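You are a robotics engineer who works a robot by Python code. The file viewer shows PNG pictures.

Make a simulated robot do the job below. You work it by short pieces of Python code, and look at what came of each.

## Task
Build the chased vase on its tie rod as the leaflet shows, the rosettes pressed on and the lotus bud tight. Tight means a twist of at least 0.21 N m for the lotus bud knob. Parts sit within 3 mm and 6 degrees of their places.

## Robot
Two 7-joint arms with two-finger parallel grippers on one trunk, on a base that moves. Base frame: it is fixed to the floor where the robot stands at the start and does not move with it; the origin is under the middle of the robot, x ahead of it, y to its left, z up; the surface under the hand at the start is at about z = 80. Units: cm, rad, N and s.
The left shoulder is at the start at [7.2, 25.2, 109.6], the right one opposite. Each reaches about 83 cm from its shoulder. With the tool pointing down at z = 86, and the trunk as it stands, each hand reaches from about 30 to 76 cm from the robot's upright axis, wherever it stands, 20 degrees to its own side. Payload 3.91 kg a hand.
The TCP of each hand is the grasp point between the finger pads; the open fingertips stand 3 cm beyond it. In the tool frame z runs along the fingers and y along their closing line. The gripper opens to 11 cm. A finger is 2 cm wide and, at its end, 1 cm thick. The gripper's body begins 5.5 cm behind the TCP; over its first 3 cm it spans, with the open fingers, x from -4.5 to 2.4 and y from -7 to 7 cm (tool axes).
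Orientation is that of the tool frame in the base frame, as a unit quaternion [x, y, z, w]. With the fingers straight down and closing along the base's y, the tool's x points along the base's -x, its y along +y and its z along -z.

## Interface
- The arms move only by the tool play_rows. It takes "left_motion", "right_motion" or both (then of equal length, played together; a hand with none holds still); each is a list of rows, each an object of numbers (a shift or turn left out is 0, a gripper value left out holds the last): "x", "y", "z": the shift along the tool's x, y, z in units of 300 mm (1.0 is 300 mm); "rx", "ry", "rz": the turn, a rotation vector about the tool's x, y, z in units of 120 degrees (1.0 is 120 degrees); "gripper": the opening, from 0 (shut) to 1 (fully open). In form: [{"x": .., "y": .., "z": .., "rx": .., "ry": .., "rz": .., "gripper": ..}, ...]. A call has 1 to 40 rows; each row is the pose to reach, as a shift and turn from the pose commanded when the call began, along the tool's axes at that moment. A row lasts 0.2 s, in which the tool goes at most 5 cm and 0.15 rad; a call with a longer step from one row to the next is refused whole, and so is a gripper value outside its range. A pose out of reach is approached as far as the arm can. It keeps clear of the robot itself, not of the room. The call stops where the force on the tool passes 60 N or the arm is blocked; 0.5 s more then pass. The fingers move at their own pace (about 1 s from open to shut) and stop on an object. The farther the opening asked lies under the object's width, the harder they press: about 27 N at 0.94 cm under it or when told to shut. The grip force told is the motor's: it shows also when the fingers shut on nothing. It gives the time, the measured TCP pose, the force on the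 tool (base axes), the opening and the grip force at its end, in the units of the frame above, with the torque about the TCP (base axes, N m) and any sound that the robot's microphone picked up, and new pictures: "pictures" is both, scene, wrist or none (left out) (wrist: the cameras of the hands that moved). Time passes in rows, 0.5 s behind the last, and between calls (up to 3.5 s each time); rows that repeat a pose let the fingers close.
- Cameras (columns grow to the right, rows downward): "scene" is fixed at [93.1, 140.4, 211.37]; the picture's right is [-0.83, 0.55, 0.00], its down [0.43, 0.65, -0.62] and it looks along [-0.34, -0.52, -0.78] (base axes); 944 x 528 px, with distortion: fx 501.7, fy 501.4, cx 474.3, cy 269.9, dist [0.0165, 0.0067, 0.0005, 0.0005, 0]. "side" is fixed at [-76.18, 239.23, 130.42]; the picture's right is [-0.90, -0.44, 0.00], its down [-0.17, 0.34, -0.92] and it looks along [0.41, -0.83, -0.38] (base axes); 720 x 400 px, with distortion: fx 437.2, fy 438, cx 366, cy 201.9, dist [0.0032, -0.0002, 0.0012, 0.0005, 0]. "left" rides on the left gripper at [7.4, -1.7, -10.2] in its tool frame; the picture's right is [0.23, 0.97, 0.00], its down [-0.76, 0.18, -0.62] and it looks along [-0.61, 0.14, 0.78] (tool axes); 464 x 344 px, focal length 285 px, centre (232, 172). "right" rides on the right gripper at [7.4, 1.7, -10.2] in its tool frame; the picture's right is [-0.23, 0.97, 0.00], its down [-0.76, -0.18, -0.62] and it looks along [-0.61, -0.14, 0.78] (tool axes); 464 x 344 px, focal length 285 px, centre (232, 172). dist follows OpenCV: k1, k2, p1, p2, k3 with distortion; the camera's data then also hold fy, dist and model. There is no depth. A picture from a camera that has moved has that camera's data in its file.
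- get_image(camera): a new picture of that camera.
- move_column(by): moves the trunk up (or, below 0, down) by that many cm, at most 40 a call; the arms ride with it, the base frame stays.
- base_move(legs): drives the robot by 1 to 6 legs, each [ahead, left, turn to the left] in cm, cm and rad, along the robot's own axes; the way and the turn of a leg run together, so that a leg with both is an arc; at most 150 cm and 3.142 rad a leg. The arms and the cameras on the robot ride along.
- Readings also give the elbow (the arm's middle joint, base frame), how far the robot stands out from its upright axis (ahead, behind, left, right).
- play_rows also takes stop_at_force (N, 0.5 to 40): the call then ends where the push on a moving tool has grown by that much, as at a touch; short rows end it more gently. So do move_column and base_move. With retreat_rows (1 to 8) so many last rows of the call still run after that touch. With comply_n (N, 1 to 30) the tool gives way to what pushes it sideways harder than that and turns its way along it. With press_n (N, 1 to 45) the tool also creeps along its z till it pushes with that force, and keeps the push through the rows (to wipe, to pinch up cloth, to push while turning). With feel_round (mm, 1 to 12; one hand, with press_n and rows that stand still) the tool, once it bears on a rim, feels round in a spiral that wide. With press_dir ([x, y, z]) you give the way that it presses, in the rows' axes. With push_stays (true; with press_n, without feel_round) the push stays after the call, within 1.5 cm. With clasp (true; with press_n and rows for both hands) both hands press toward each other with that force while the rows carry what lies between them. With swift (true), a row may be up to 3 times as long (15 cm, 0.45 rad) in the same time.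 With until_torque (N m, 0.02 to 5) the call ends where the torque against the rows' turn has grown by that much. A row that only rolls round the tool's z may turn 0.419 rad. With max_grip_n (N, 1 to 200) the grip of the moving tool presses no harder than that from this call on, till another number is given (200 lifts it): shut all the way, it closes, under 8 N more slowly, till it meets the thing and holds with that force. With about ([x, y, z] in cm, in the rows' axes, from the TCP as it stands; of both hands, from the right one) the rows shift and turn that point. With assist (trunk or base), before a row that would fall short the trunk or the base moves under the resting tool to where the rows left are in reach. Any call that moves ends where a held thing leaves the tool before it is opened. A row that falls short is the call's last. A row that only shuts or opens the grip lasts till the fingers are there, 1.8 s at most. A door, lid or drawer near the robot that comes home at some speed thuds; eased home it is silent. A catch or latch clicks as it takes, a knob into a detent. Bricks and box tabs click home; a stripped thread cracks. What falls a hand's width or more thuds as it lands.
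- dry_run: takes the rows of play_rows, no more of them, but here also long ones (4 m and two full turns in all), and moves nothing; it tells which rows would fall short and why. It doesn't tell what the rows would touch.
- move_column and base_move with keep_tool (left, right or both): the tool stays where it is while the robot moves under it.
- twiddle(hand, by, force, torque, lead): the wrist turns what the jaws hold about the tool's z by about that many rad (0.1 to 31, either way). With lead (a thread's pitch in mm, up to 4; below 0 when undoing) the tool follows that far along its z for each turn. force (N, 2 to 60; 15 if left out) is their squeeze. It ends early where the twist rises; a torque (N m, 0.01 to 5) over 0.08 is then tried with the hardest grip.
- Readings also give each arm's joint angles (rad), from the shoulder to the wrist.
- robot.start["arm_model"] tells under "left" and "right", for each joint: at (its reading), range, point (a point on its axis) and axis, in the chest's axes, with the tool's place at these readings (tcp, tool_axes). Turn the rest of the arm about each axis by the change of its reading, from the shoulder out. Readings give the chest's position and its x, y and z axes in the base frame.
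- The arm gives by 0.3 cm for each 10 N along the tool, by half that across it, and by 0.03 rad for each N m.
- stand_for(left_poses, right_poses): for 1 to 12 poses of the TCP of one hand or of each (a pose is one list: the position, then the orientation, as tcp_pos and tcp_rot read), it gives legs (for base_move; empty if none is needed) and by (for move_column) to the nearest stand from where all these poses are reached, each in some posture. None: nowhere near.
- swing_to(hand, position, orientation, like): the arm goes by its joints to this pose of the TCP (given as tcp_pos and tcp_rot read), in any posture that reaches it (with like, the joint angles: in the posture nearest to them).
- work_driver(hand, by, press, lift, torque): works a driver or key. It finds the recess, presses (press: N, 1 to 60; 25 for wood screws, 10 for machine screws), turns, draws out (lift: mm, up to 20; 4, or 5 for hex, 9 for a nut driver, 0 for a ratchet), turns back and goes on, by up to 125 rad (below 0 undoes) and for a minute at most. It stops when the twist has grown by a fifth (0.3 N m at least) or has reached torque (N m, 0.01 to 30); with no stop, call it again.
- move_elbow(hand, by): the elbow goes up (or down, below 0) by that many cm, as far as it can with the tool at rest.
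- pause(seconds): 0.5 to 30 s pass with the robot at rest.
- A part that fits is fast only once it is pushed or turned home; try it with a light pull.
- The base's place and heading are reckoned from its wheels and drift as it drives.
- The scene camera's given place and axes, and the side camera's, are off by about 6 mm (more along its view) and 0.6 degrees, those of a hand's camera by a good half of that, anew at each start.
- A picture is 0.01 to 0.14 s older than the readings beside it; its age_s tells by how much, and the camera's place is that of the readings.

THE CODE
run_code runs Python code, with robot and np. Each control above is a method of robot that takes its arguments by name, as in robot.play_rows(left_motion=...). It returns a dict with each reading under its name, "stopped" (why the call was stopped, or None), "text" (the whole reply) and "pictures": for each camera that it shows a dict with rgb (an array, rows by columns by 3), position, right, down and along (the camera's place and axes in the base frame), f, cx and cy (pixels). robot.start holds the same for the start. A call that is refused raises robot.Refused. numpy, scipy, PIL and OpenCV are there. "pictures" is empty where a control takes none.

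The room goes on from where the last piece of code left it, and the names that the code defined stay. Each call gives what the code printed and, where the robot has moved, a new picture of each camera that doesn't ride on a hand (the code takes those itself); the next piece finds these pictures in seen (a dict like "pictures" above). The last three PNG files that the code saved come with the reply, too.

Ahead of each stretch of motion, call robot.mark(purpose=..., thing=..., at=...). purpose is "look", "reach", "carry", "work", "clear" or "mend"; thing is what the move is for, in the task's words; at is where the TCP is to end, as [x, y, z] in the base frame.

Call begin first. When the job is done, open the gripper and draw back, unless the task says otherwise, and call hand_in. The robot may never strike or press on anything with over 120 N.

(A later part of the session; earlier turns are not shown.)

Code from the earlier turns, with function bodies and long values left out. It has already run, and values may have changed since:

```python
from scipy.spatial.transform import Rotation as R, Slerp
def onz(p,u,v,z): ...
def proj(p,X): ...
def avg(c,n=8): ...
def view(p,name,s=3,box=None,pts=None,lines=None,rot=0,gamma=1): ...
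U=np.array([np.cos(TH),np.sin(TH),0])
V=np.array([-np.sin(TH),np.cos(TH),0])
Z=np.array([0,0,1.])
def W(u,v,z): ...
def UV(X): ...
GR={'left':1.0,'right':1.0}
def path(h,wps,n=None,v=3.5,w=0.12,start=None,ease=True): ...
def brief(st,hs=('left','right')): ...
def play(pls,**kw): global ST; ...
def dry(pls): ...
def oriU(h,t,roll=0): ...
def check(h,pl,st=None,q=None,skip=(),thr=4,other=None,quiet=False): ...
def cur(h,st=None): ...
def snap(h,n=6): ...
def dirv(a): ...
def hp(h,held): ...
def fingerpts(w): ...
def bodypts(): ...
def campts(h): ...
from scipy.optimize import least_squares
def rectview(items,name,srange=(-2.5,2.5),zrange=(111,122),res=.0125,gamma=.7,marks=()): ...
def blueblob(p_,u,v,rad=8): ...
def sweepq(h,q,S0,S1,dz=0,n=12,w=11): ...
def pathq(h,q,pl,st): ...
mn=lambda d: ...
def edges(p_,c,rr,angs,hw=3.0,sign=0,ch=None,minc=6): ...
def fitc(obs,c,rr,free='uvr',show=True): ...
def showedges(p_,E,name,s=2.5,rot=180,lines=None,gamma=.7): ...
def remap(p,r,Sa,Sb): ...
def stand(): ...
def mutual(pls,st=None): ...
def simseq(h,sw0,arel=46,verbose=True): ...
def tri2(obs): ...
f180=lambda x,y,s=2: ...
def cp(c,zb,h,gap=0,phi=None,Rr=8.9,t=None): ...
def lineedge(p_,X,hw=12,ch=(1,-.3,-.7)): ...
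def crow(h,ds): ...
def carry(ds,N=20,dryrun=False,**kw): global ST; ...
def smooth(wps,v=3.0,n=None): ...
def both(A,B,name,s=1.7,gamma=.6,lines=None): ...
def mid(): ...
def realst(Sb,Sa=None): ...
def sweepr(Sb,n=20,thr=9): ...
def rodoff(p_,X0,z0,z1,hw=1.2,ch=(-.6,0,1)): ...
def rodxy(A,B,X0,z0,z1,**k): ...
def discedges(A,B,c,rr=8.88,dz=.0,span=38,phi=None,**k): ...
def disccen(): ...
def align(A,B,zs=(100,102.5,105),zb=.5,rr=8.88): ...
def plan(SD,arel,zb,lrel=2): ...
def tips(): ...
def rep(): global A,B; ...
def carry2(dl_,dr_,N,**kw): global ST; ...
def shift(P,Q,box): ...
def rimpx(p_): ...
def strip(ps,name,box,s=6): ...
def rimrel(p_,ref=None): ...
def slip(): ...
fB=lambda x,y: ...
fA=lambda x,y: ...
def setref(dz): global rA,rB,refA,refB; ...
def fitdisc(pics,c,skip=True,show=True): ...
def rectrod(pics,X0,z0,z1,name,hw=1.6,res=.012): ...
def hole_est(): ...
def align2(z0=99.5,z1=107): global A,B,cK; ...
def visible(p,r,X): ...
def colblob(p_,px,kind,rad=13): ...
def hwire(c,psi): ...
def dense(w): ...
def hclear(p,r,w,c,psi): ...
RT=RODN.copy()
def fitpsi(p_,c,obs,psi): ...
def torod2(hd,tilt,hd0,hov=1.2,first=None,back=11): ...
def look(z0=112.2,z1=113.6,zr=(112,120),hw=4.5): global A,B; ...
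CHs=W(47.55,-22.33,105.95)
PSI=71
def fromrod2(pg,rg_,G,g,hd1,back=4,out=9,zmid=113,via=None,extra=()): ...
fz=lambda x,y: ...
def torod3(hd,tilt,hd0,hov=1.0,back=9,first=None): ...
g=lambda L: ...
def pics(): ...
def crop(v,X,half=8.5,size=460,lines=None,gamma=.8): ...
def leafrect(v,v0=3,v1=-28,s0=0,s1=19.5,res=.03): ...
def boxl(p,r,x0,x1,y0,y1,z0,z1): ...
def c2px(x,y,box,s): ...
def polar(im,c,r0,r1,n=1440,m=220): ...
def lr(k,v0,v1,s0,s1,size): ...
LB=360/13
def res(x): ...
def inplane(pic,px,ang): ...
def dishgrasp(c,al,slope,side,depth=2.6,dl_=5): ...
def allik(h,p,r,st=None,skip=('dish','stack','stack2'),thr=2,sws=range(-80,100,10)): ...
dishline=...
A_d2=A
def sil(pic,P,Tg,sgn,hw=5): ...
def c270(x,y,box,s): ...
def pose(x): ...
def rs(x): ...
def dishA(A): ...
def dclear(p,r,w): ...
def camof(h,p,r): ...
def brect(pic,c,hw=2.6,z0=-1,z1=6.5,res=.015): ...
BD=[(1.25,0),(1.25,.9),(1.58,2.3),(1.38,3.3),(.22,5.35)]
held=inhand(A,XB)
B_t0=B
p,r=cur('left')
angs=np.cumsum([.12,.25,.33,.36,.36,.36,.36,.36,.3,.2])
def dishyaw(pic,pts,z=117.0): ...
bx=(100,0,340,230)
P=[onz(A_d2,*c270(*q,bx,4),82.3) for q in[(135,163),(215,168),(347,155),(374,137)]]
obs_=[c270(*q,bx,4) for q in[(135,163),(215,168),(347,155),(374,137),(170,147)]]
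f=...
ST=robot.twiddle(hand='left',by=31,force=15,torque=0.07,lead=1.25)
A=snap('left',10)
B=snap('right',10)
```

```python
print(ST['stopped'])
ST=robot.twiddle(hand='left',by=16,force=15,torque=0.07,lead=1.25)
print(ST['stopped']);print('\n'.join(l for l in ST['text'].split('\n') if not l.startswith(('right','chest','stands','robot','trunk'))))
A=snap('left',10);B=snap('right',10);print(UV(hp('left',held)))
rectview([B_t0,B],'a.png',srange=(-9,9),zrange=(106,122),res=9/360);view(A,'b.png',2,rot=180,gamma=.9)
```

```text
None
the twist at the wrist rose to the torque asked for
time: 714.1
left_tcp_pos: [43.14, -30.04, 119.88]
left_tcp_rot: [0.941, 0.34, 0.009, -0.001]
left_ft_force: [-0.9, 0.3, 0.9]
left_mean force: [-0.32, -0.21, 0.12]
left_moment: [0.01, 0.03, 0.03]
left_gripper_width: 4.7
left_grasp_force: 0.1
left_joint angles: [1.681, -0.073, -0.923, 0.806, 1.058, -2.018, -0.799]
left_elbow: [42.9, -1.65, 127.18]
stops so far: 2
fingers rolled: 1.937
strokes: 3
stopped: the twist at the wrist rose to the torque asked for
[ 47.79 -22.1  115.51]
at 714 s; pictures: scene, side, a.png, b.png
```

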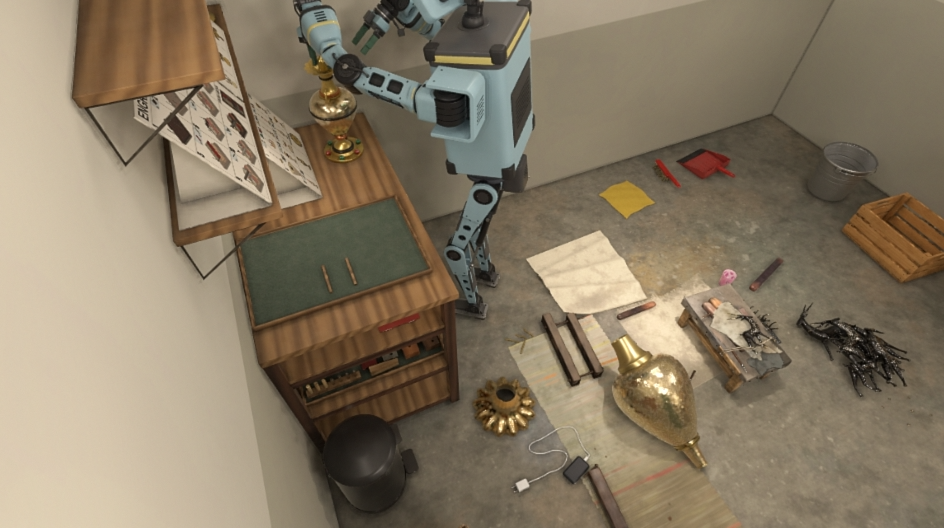

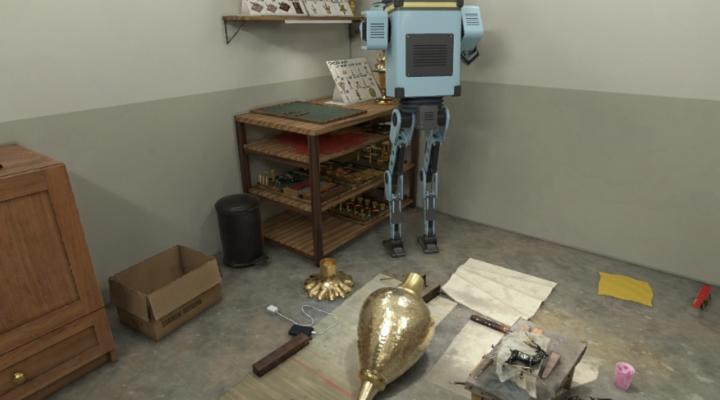

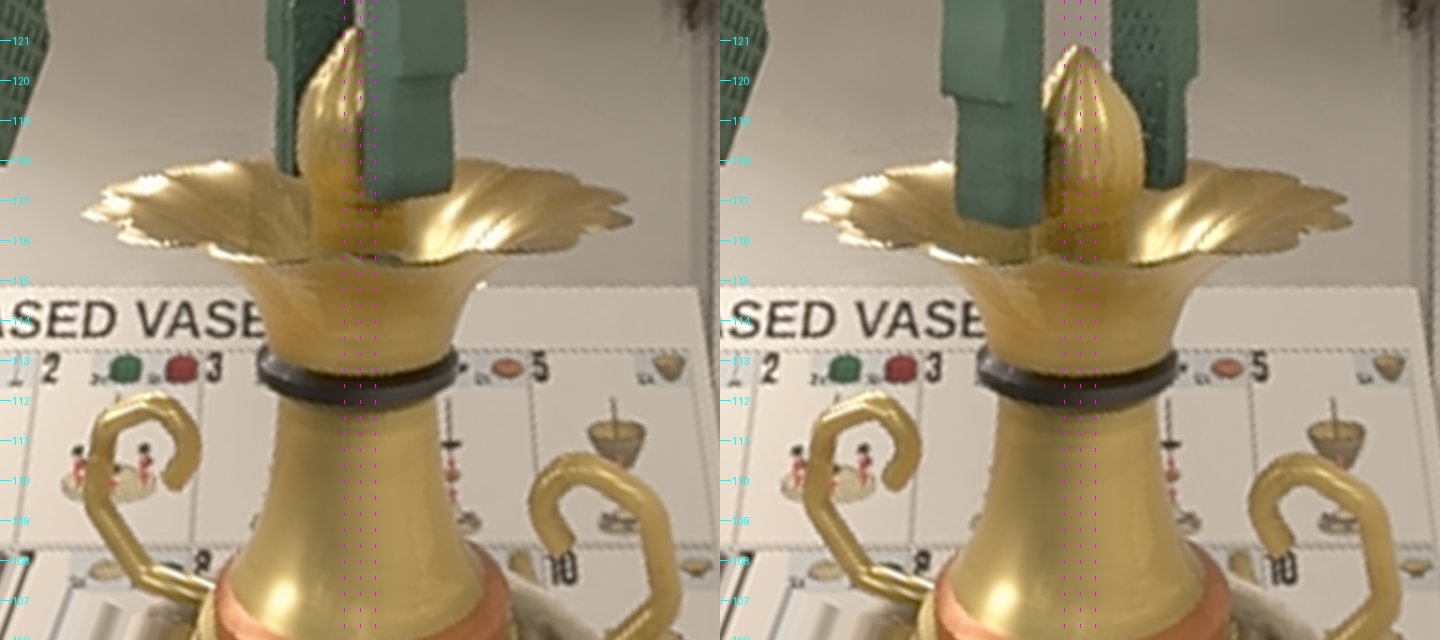

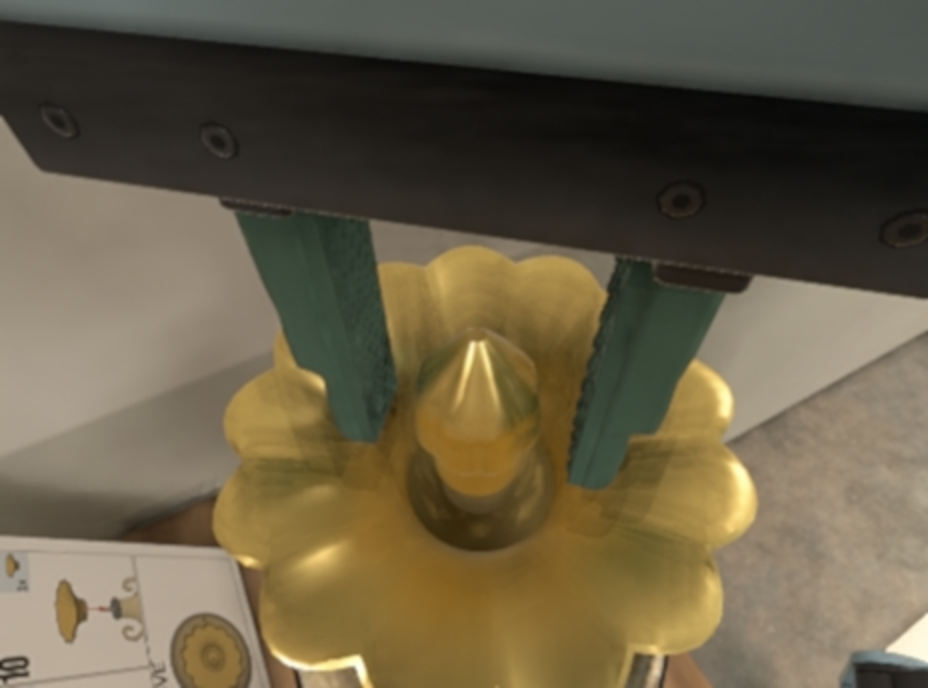

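```python
GR['left']=4.7/11
ST=robot.move_elbow(hand='left',by=4);brief(ST,['left'])
p,r=cur('left');print(UV(p),np.degrees(np.arccos(-r.apply([0,0,1])[2])),UV(np.array(ST['left_tcp_pos'])))
def mom(n=12):
    o=[robot.get_image(camera='left') for _ in range(n)];return np.mean([x['left_moment'] for x in o],0).round(3),np.mean([x['left_ft_force'] for x in o],0).round(2)
print(mom())
A=snap('left',8);print(UV(hp('left',held)));view(A,'a.png',2,rot=180,gamma=.9)
```

```text
t 715.4 stopped: None
left pos [ 43.16 -30.03 119.88] uv [ 47.68 -22.16 119.88] F [1.0, 1.0, 0.6] M [-0.03, 0.02, -0.03] w 4.7 g 0.0 elbow uv [ 43.63   7.22 131.06] q [1.826, -0.003, -1.318, 0.806, 1.473, -1.852, -0.744]
[ 47.72 -22.14 119.94] 1.045423961195646 [ 47.68 -22.16 119.88]
Traceback (most recent call last):
  File "code327", line 6, in <module>
    print(mom())
          ~~~^^
  File "code327", line 5, in mom
    o=[robot.get_image(camera='left') for _ in range(n)];return np.mean([x['left_moment'] for x in o],0).round(3),np.mean([x['left_ft_force'] for x in o],0).round(2)
                                                                         ~^^^^^^^^^^^^^^^
KeyError: 'left_moment'
at 715 s; pictures: scene, side
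```

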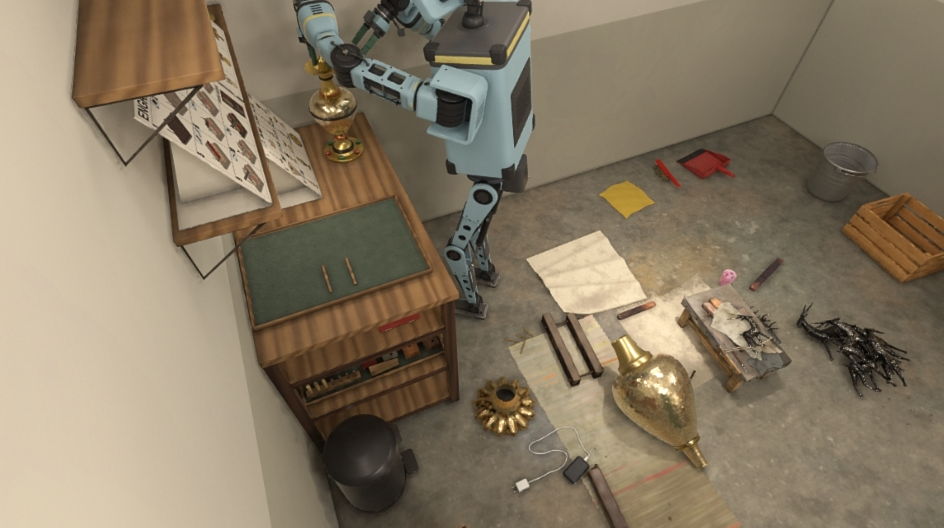

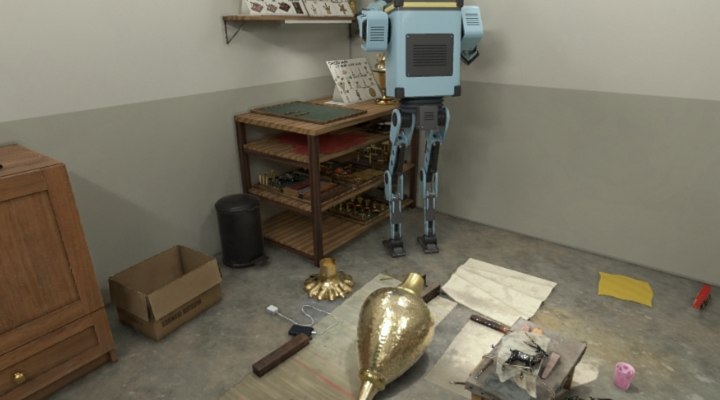

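```python
p,r=cur('left');az=r.apply([0,0,1]);rv=np.cross(az,[0,0,-1.]);rv_=R.from_rotvec(rv)*r;pc=W(47.78,-22.15,119.95)
play({'left':[(pc,rv_,3.8/11),(pc,rv_,3.2/11),(pc,rv_,0.0),(pc,rv_,0.0),(pc,rv_,0.0)]},max_grip_n=200)
A_g0=snap('left',8);B_g0=snap('right',8)
p,r=cur('left');r_start=R.from_quat(ST['left_tcp_rot'])
play({'left':[(p,r*R.from_euler('z',.02*k),None) for k in range(1,21)]},until_torque=0.28)
print('turned',(r_start.inv()*R.from_quat(ST['left_tcp_rot'])).as_rotvec(),[l for l in ST['text'].split('\n') if 'sound' in l or 'heard' in l])
A=snap('left',8);B=snap('right',8)
rectview([B_g0,B],'a.png',srange=(-9,9),zrange=(106,122),res=9/360)
view(A_g0,'b.png',5,box=(150,60,310,210),rot=180,gamma=.9);view(A,'c.png',5,box=(150,60,310,210),rot=180,gamma=.9)
```

```text
t 716.9 stopped: None
left pos [ 43.29 -30.21 119.96] uv [ 47.84 -22.32 119.96] F [0.4, 2.5, 0.3] M [0.0, -0.03, -0.03] w 2.97 g 26.5 elbow uv [ 43.84   7.53 130.63] q [1.82, 0.005, -1.306, 0.812, 1.478, -1.847, -0.744]
  > left joints allow a turn about the tool's z of: [2.269, -3.665]
t 721.8 stopped: None
left pos [ 43.3  -30.24 119.96] uv [ 47.85 -22.35 119.96] F [0.6, 1.2, 0.0] M [0.03, -0.02, 0.18] w 2.97 g 27.3 elbow uv [ 43.74   7.32 130.68] q [1.819, 0.002, -1.299, 0.81, 1.468, -1.85, -1.136]
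  > left joints allow a turn about the tool's z of: [1.745, -4.189]
turned [ 0.   -0.    0.39] []
at 722 s; pictures: scene, side, a.png, b.png, c.png
```

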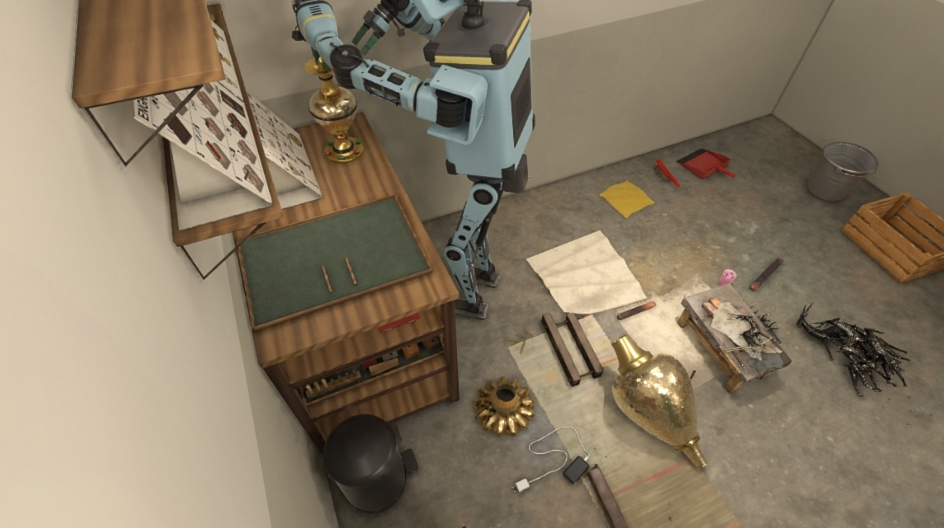

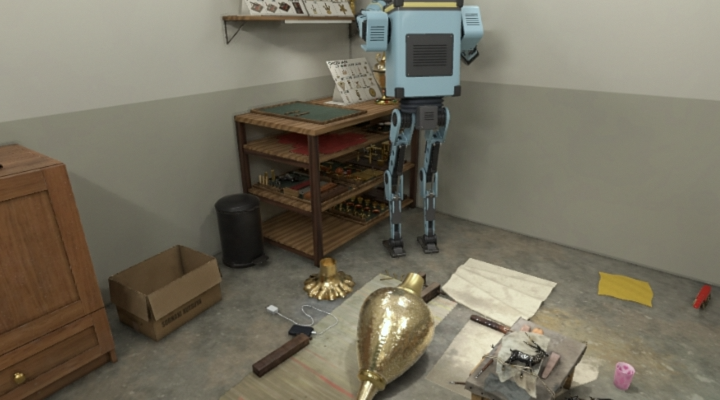

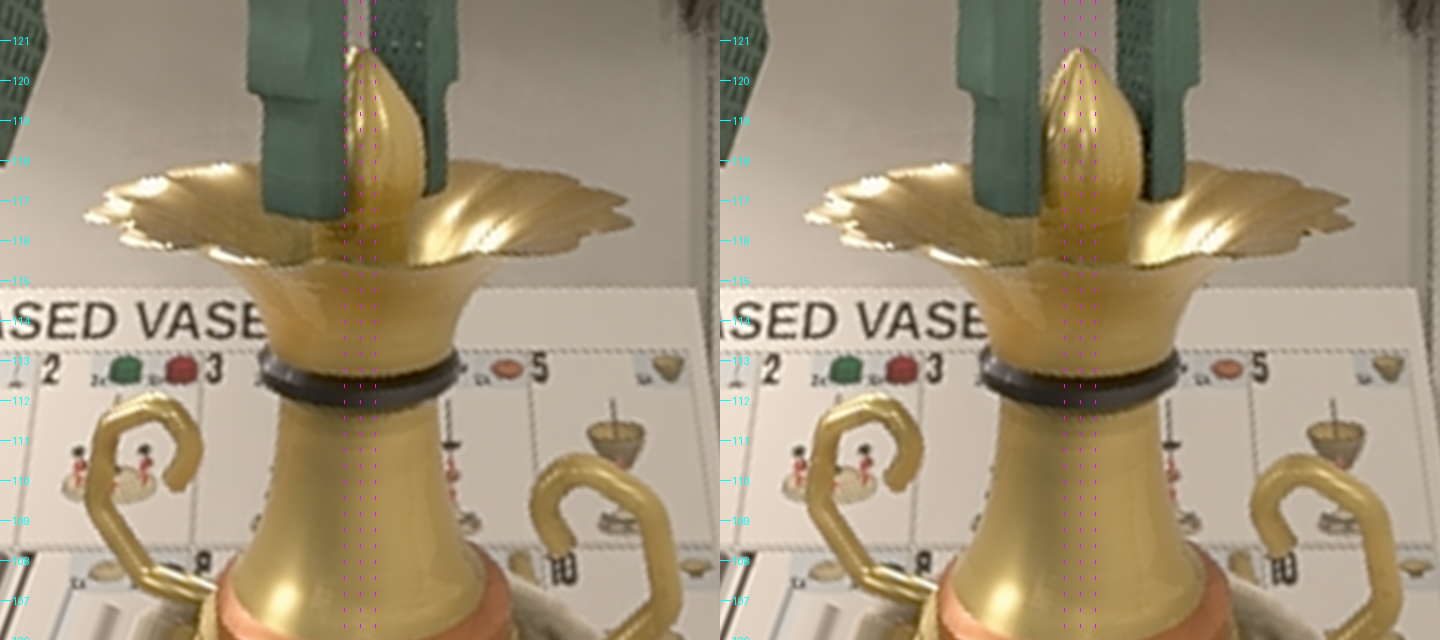

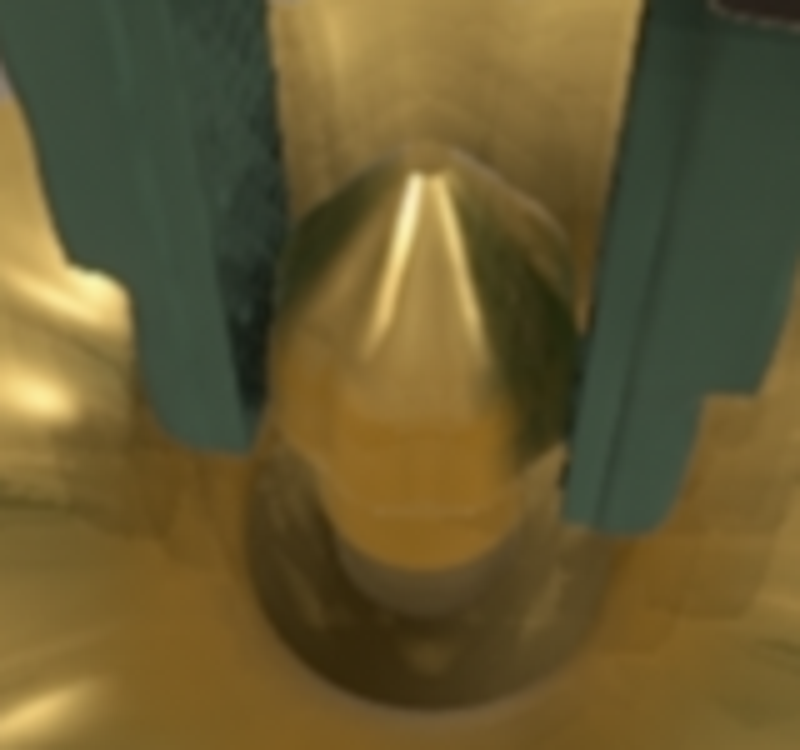

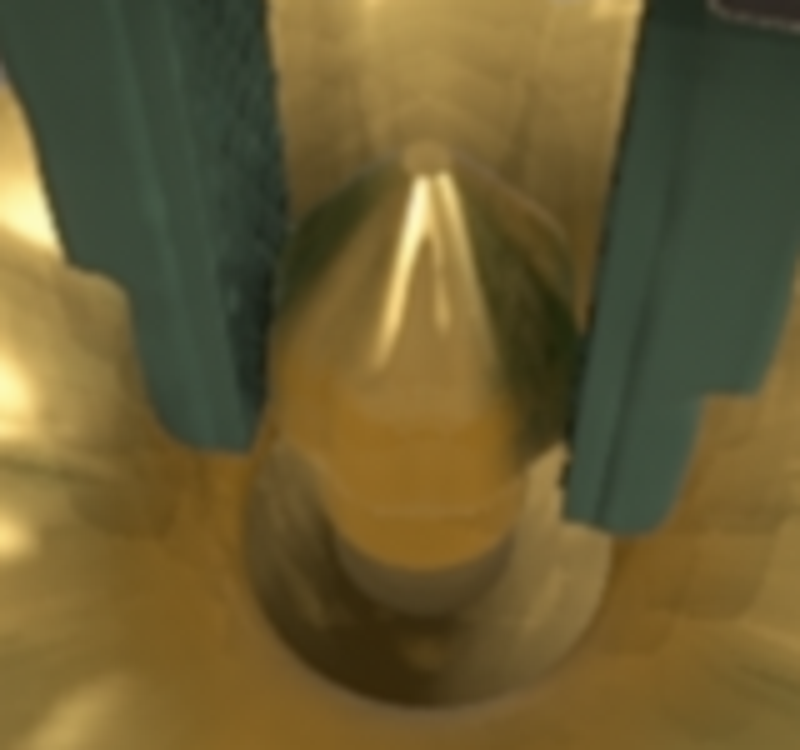

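```python
B_g1=B;p,r=cur('left')
play({'left':[(p,r*R.from_euler('z',.03*k),None) for k in range(1,13)]},until_torque=0.15)
print('turned',(r_start.inv()*R.from_quat(ST['left_tcp_rot'])).as_rotvec());print([l for l in ST['text'].split('\n') if not l.startswith(('right','chest','stands','robot','trunk','left'))])
A=snap('left',8);B=snap('right',8)
rectview([B_g1,B],'a.png',srange=(-9,9),zrange=(106,122),res=9/360)
view(A,'c.png',2,rot=180,gamma=.9)
```

```text
t 724.5 stopped: None
left pos [ 43.32 -30.09 119.82] uv [ 47.85 -22.19 119.82] F [-0.4, 0.4, -0.2] M [-0.09, 0.03, 0.23] w 2.97 g 26.5 elbow uv [ 43.74   7.32 130.68] q [1.815, 0.002, -1.292, 0.81, 1.463, -1.852, -1.496]
  > left joints allow a turn about the tool's z of: [1.396, -4.538]
turned [-0.    0.    0.75]
['time: 724.5', 'stops so far: 2']
at 724 s; pictures: scene, side, a.png, c.png
```

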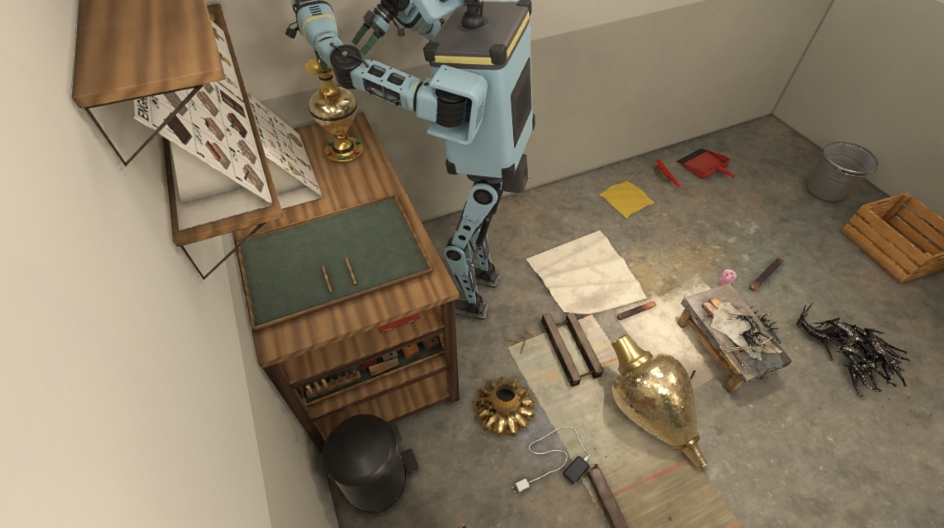

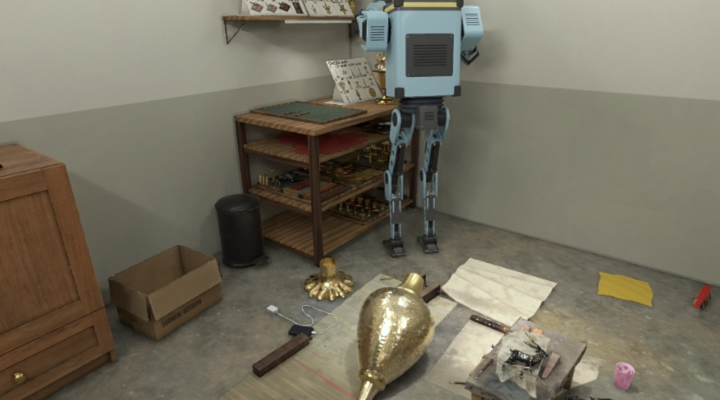

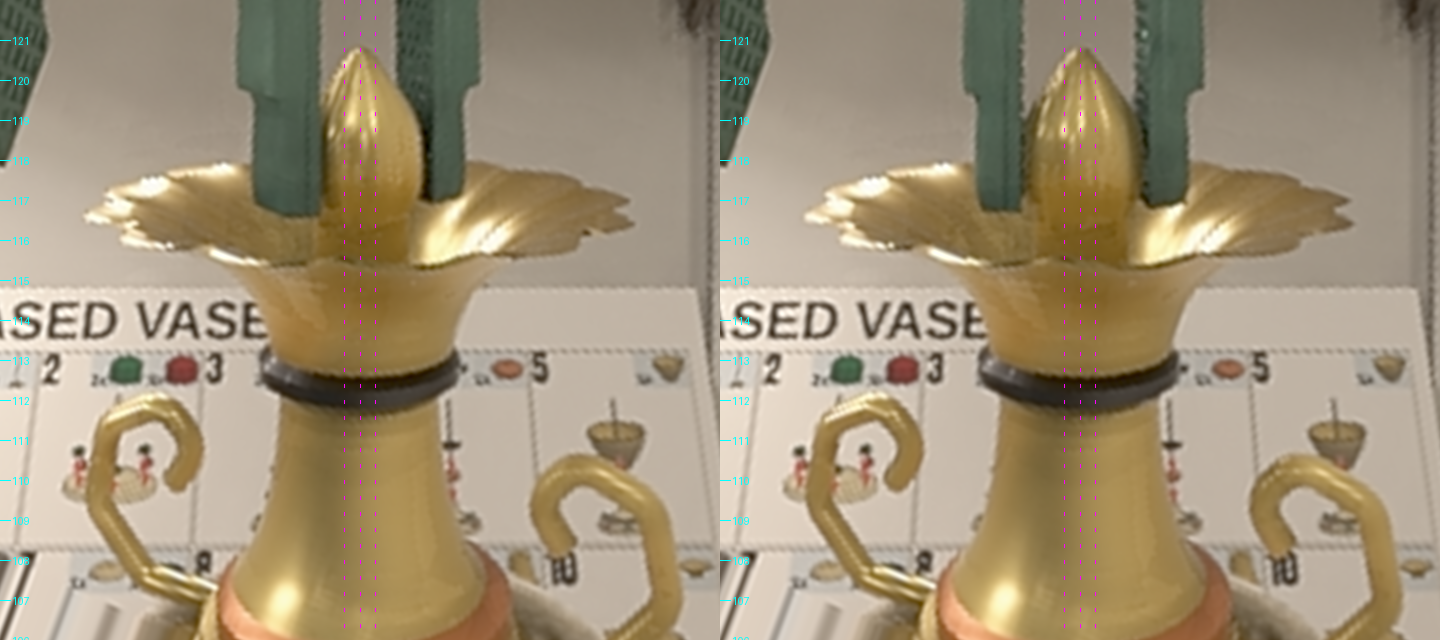

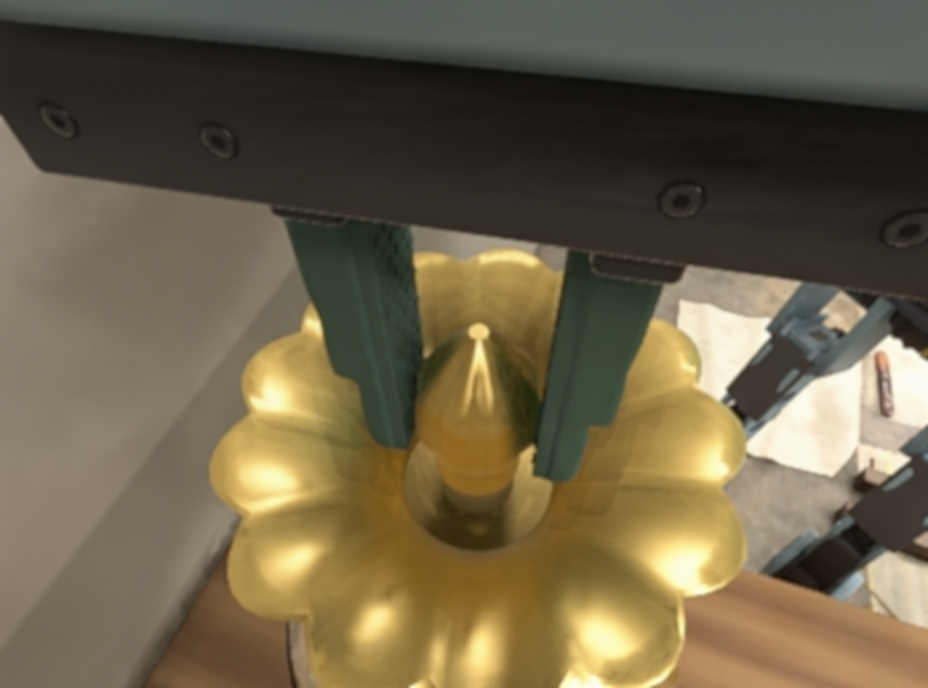

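```python
B_g2=B;p,r=cur('left')
play({'left':[(p,r*R.from_euler('z',.045*k),None) for k in range(1,11)]},until_torque=0.13)
print('turned',(r_start.inv()*R.from_quat(ST['left_tcp_rot'])).as_rotvec());print([l for l in ST['text'].split('\n') if not l.startswith(('right','chest','stands','robot','trunk','left'))])
ST=robot.pause(seconds=.5);print(ST['left_moment'])
A=snap('left',8);B=snap('right',8)
rectview([B_g2,B],'a.png',srange=(-9,9),zrange=(106,122),res=9/360)
view(A,'c.png',2,rot=180,gamma=.9)
```

```text
t 727.5 stopped: None
left pos [ 43.31 -30.13 119.81] uv [ 47.85 -22.24 119.81] F [0.1, 0.1, -0.2] M [0.06, 0.02, 0.3] w 2.97 g 26.8 elbow uv [ 43.6    7.09 130.64] q [1.826, 0.002, -1.318, 0.801, 1.489, -1.841, -1.95]
  > left joints allow a turn about the tool's z of: [1.047, -4.887]
turned [ 0.  -0.   1.2]
['time: 727.5', 'stops so far: 2']
[0.01, 0.1, 0.22]
at 728 s; pictures: scene, side, a.png, c.png
```

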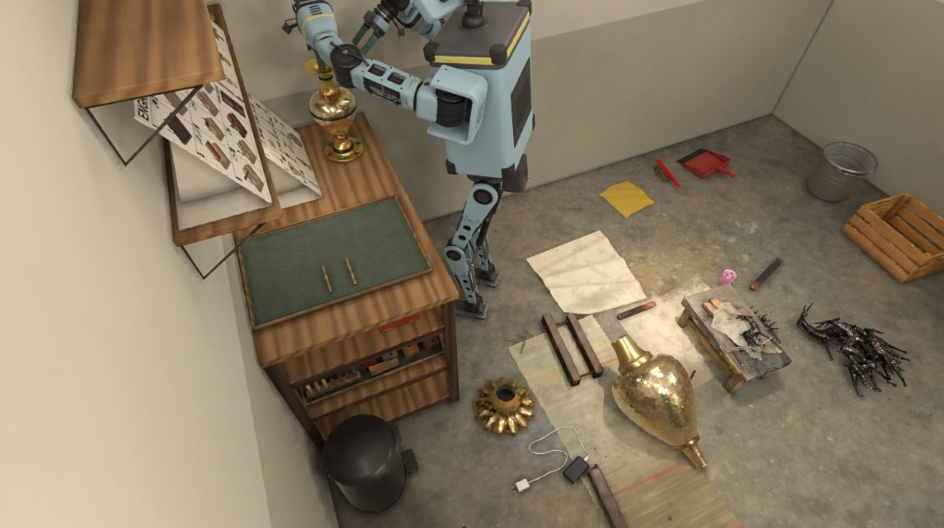

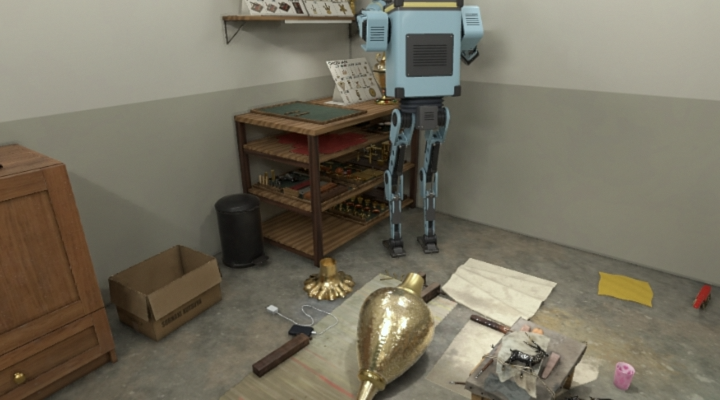

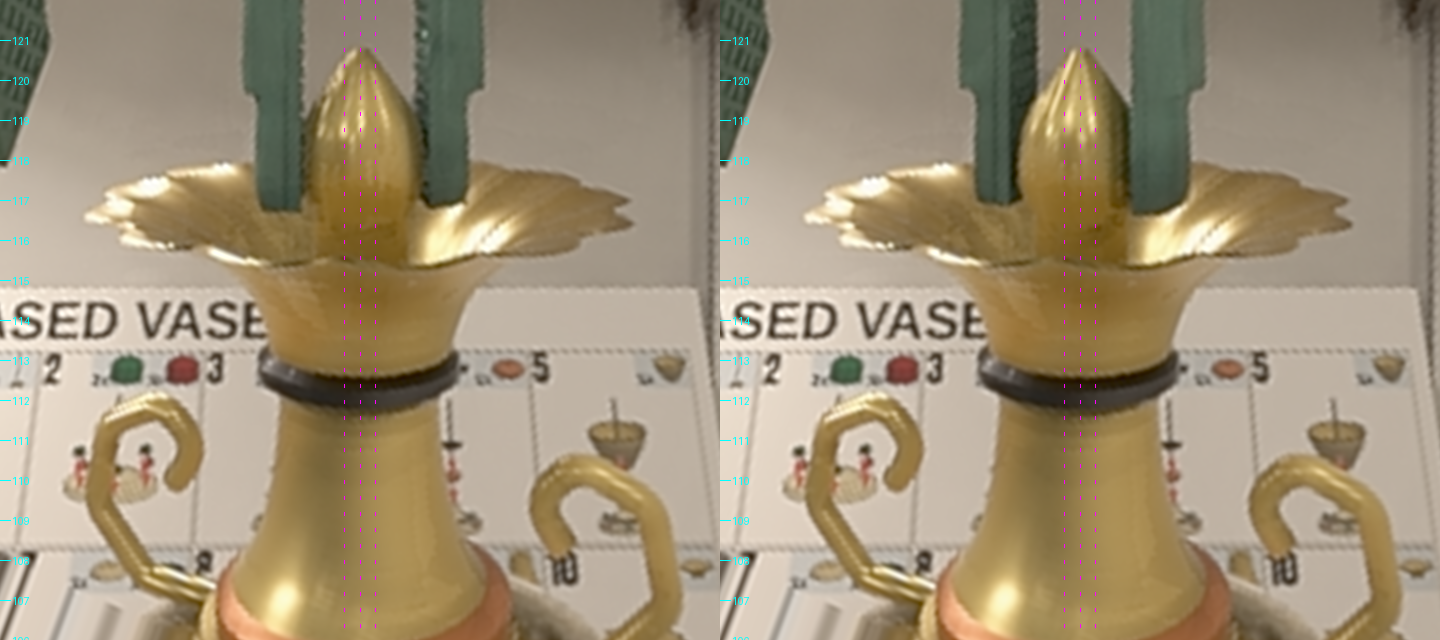

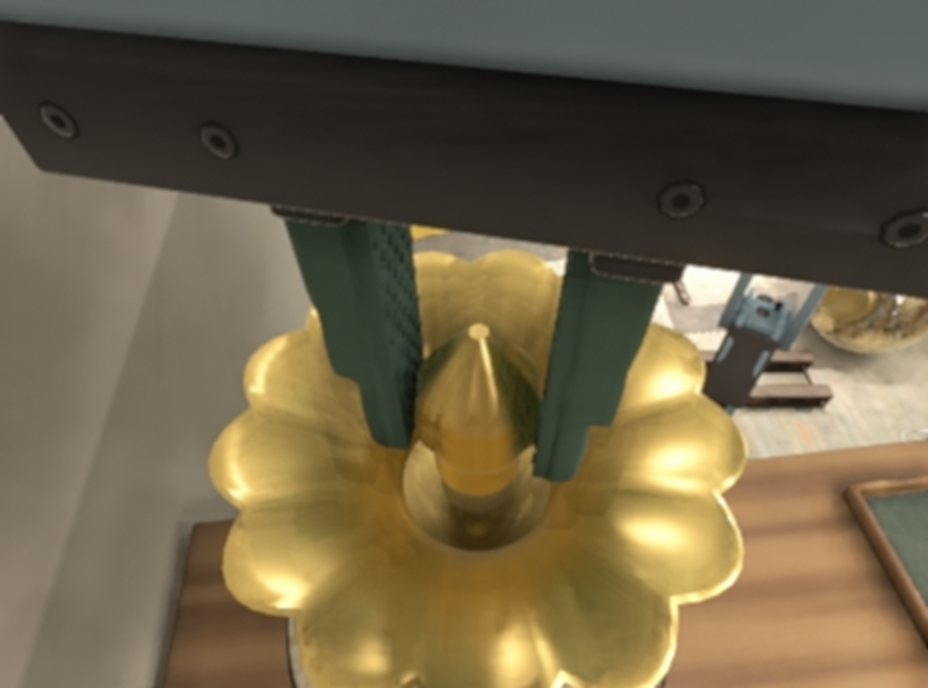

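```python
p,r=cur('left')
play({'left':[(p,r*R.from_euler('z',.05*k),None) for k in range(1,7)]},until_torque=0.16)
print('turned',(r_start.inv()*R.from_quat(ST['left_tcp_rot'])).as_rotvec());print([l for l in ST['text'].split('\n') if not l.startswith(('right','chest','stands','robot','trunk','left'))])
A=snap('left',8);B=snap('right',8)
rectview([B_t0,B],'a.png',srange=(-9,9),zrange=(106,122),res=9/360)
view(A,'c.png',2,rot=180,gamma=.9)
```

```text
t 731.1 stopped: None
left pos [ 43.32 -30.15 119.88] uv [ 47.86 -22.25 119.88] F [-0.9, 0.9, 0.2] M [0.06, 0.0, 0.3] w 2.97 g 27.1 elbow uv [ 43.8    7.22 130.77] q [1.824, -0.002, -1.311, 0.794, 1.484, -1.847, -2.253]
  > left joints allow a turn about the tool's z of: [0.698, -5.236]
turned [ 0.01 -0.    1.5 ]
['time: 731.1', 'stops so far: 2']
at 731 s; pictures: scene, side, a.png, c.png
```

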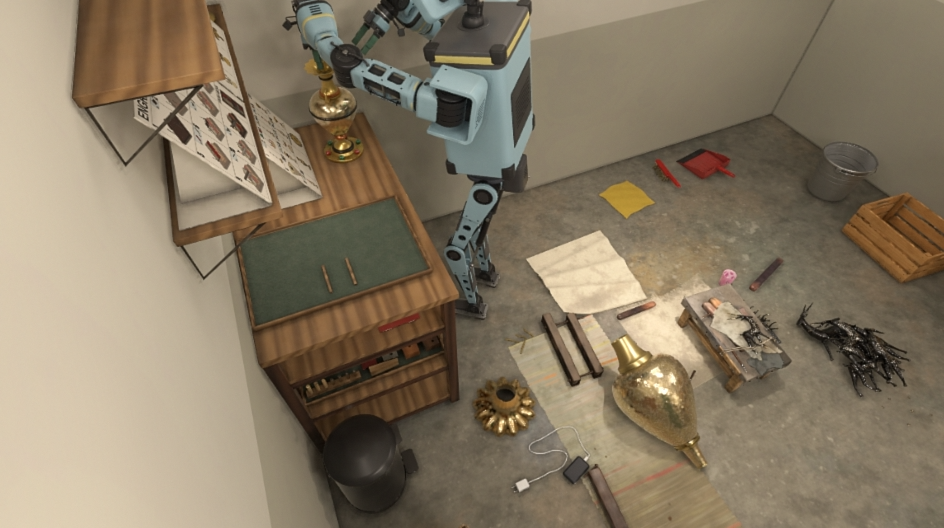

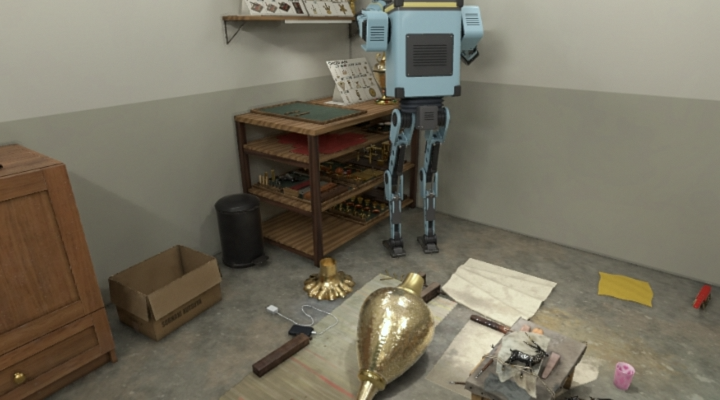

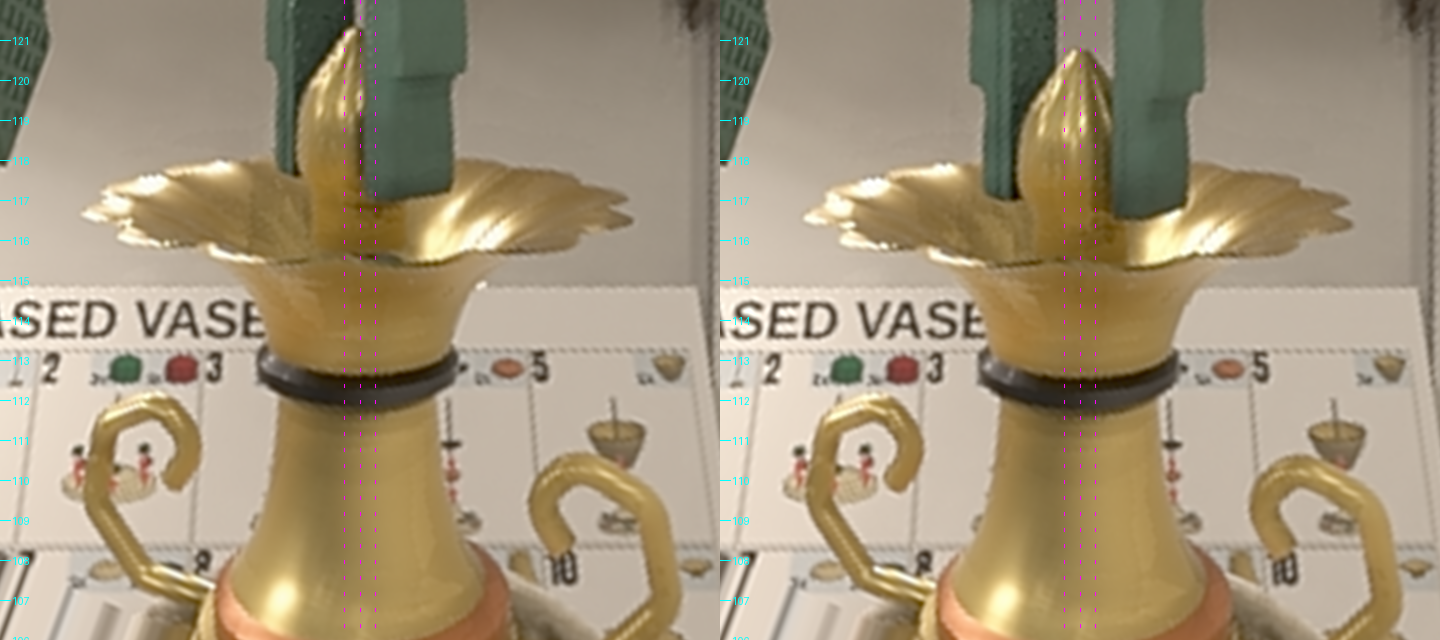

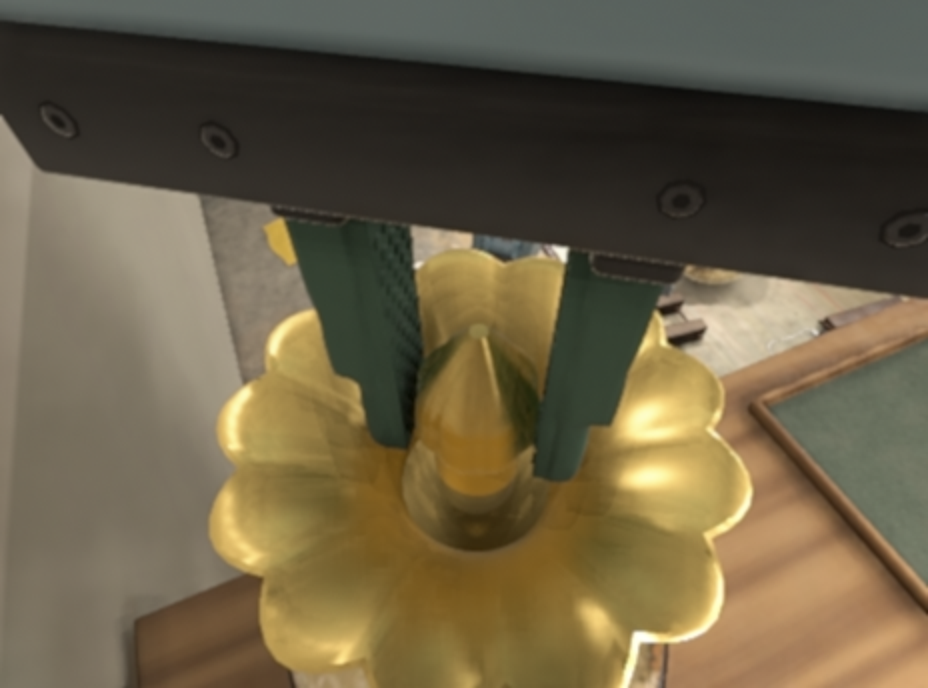

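```python
p0,r0=cur('left');hd0=np.degrees(np.arctan2(-r0.apply([1,0,0])@V,-r0.apply([1,0,0])@U));print(hd0);hd0=hd0-360 if hd0>0 else hd0
g0=5.4/11;GR['left']=g0;r0v=r0
wps=[(p0+2.2*Z,r0,g0),(p0+5.2*Z+W(0,.5,0),r0,.62),(W(48,-14,125.5),oriU(hd0+25,4,0),.8),(W(48.5,-6,121),oriU(hd0+65,14,0),1.0),(W(49,0,114),oriU(-112,30,0),1.0),(W(49,3,110),oriU(-104,42,0),1.0)]
pl=[(p0,r0,g0)]*3+path('left',wps,v=3.6,w=.125);check('left',pl[3:],thr=6,skip=('stack2',));t=dry({'left':pl});print(len(pl),t)
def bclear(p,r,w):
    X=p+r.apply(np.vstack([fingerpts(w),bodypts(),campts('left')]));q=np.c_[np.linalg.norm((X-RT)[:,:2],axis=1),X[:,2]];zz=np.linspace(0,5.45,40);bp=np.c_[np.interp(zz,[b[1] for b in BD],[b[0] for b in BD]),115.45+zz]
    return round(float(np.linalg.norm(q[:,None]-bp[None],axis=2).min()),2)
print([(bclear(p,r,11*g_),dclear(p,r,11*g_)) for p,r,g_ in pl[2:16]],min(hclear(p,r,11*g_,CHs,PSI) for p,r,g_ in pl))
if t.startswith('every'):
    robot.mark(purpose='clear',thing='lotus bud knob',at=pl[-1][0].tolist())
    play({'left':pl})
    A=snap('left',16);B=snap('right',16);A_f=A;B_f=B
    view(A,'a.png',3,rot=180,gamma=.8);view(B,'b.png',2.5,rot=180,gamma=.8)
```

```text
143.52583367525125
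left n 21 err 0.02 0.000 q [ 1.18  1.24 -1.05  2.18  1.62 -0.97 -0.25] margin 0.02 j6 dq 0.19 elb [ 50.  46. 121.] {'rod': (4.6, 'finger', 0)}
24 every row is in reach
[(1.12, 0.76), (1.16, 1.86), (2.57, 4.48), (2.68, 5.29), (1.63, 5.35), (1.9, 6.05), (3.17, 5.73), (4.34, 5.31), (5.27, 4.65), (5.86, 3.87), (6.56, 3.37), (7.53, 3.2), (8.69, 3.8), (10.02, 4.9)] 5.78
t 737.2 stopped: None
left pos [ 48.95  -5.46 110.1 ] uv [ 49.16   3.04 110.1 ] F [-0.2, -0.7, -1.0] M [-0.02, -0.01, -0.02] w 11.0 g 0.0 elbow uv [ 50.92  46.37 125.09] q [1.607, 1.279, -1.524, 2.173, 1.707, -0.834, -0.281]
  > left joints allow a turn about the tool's z of: [2.618, -3.316]
at 737 s; pictures: scene, side, a.png, b.png
```

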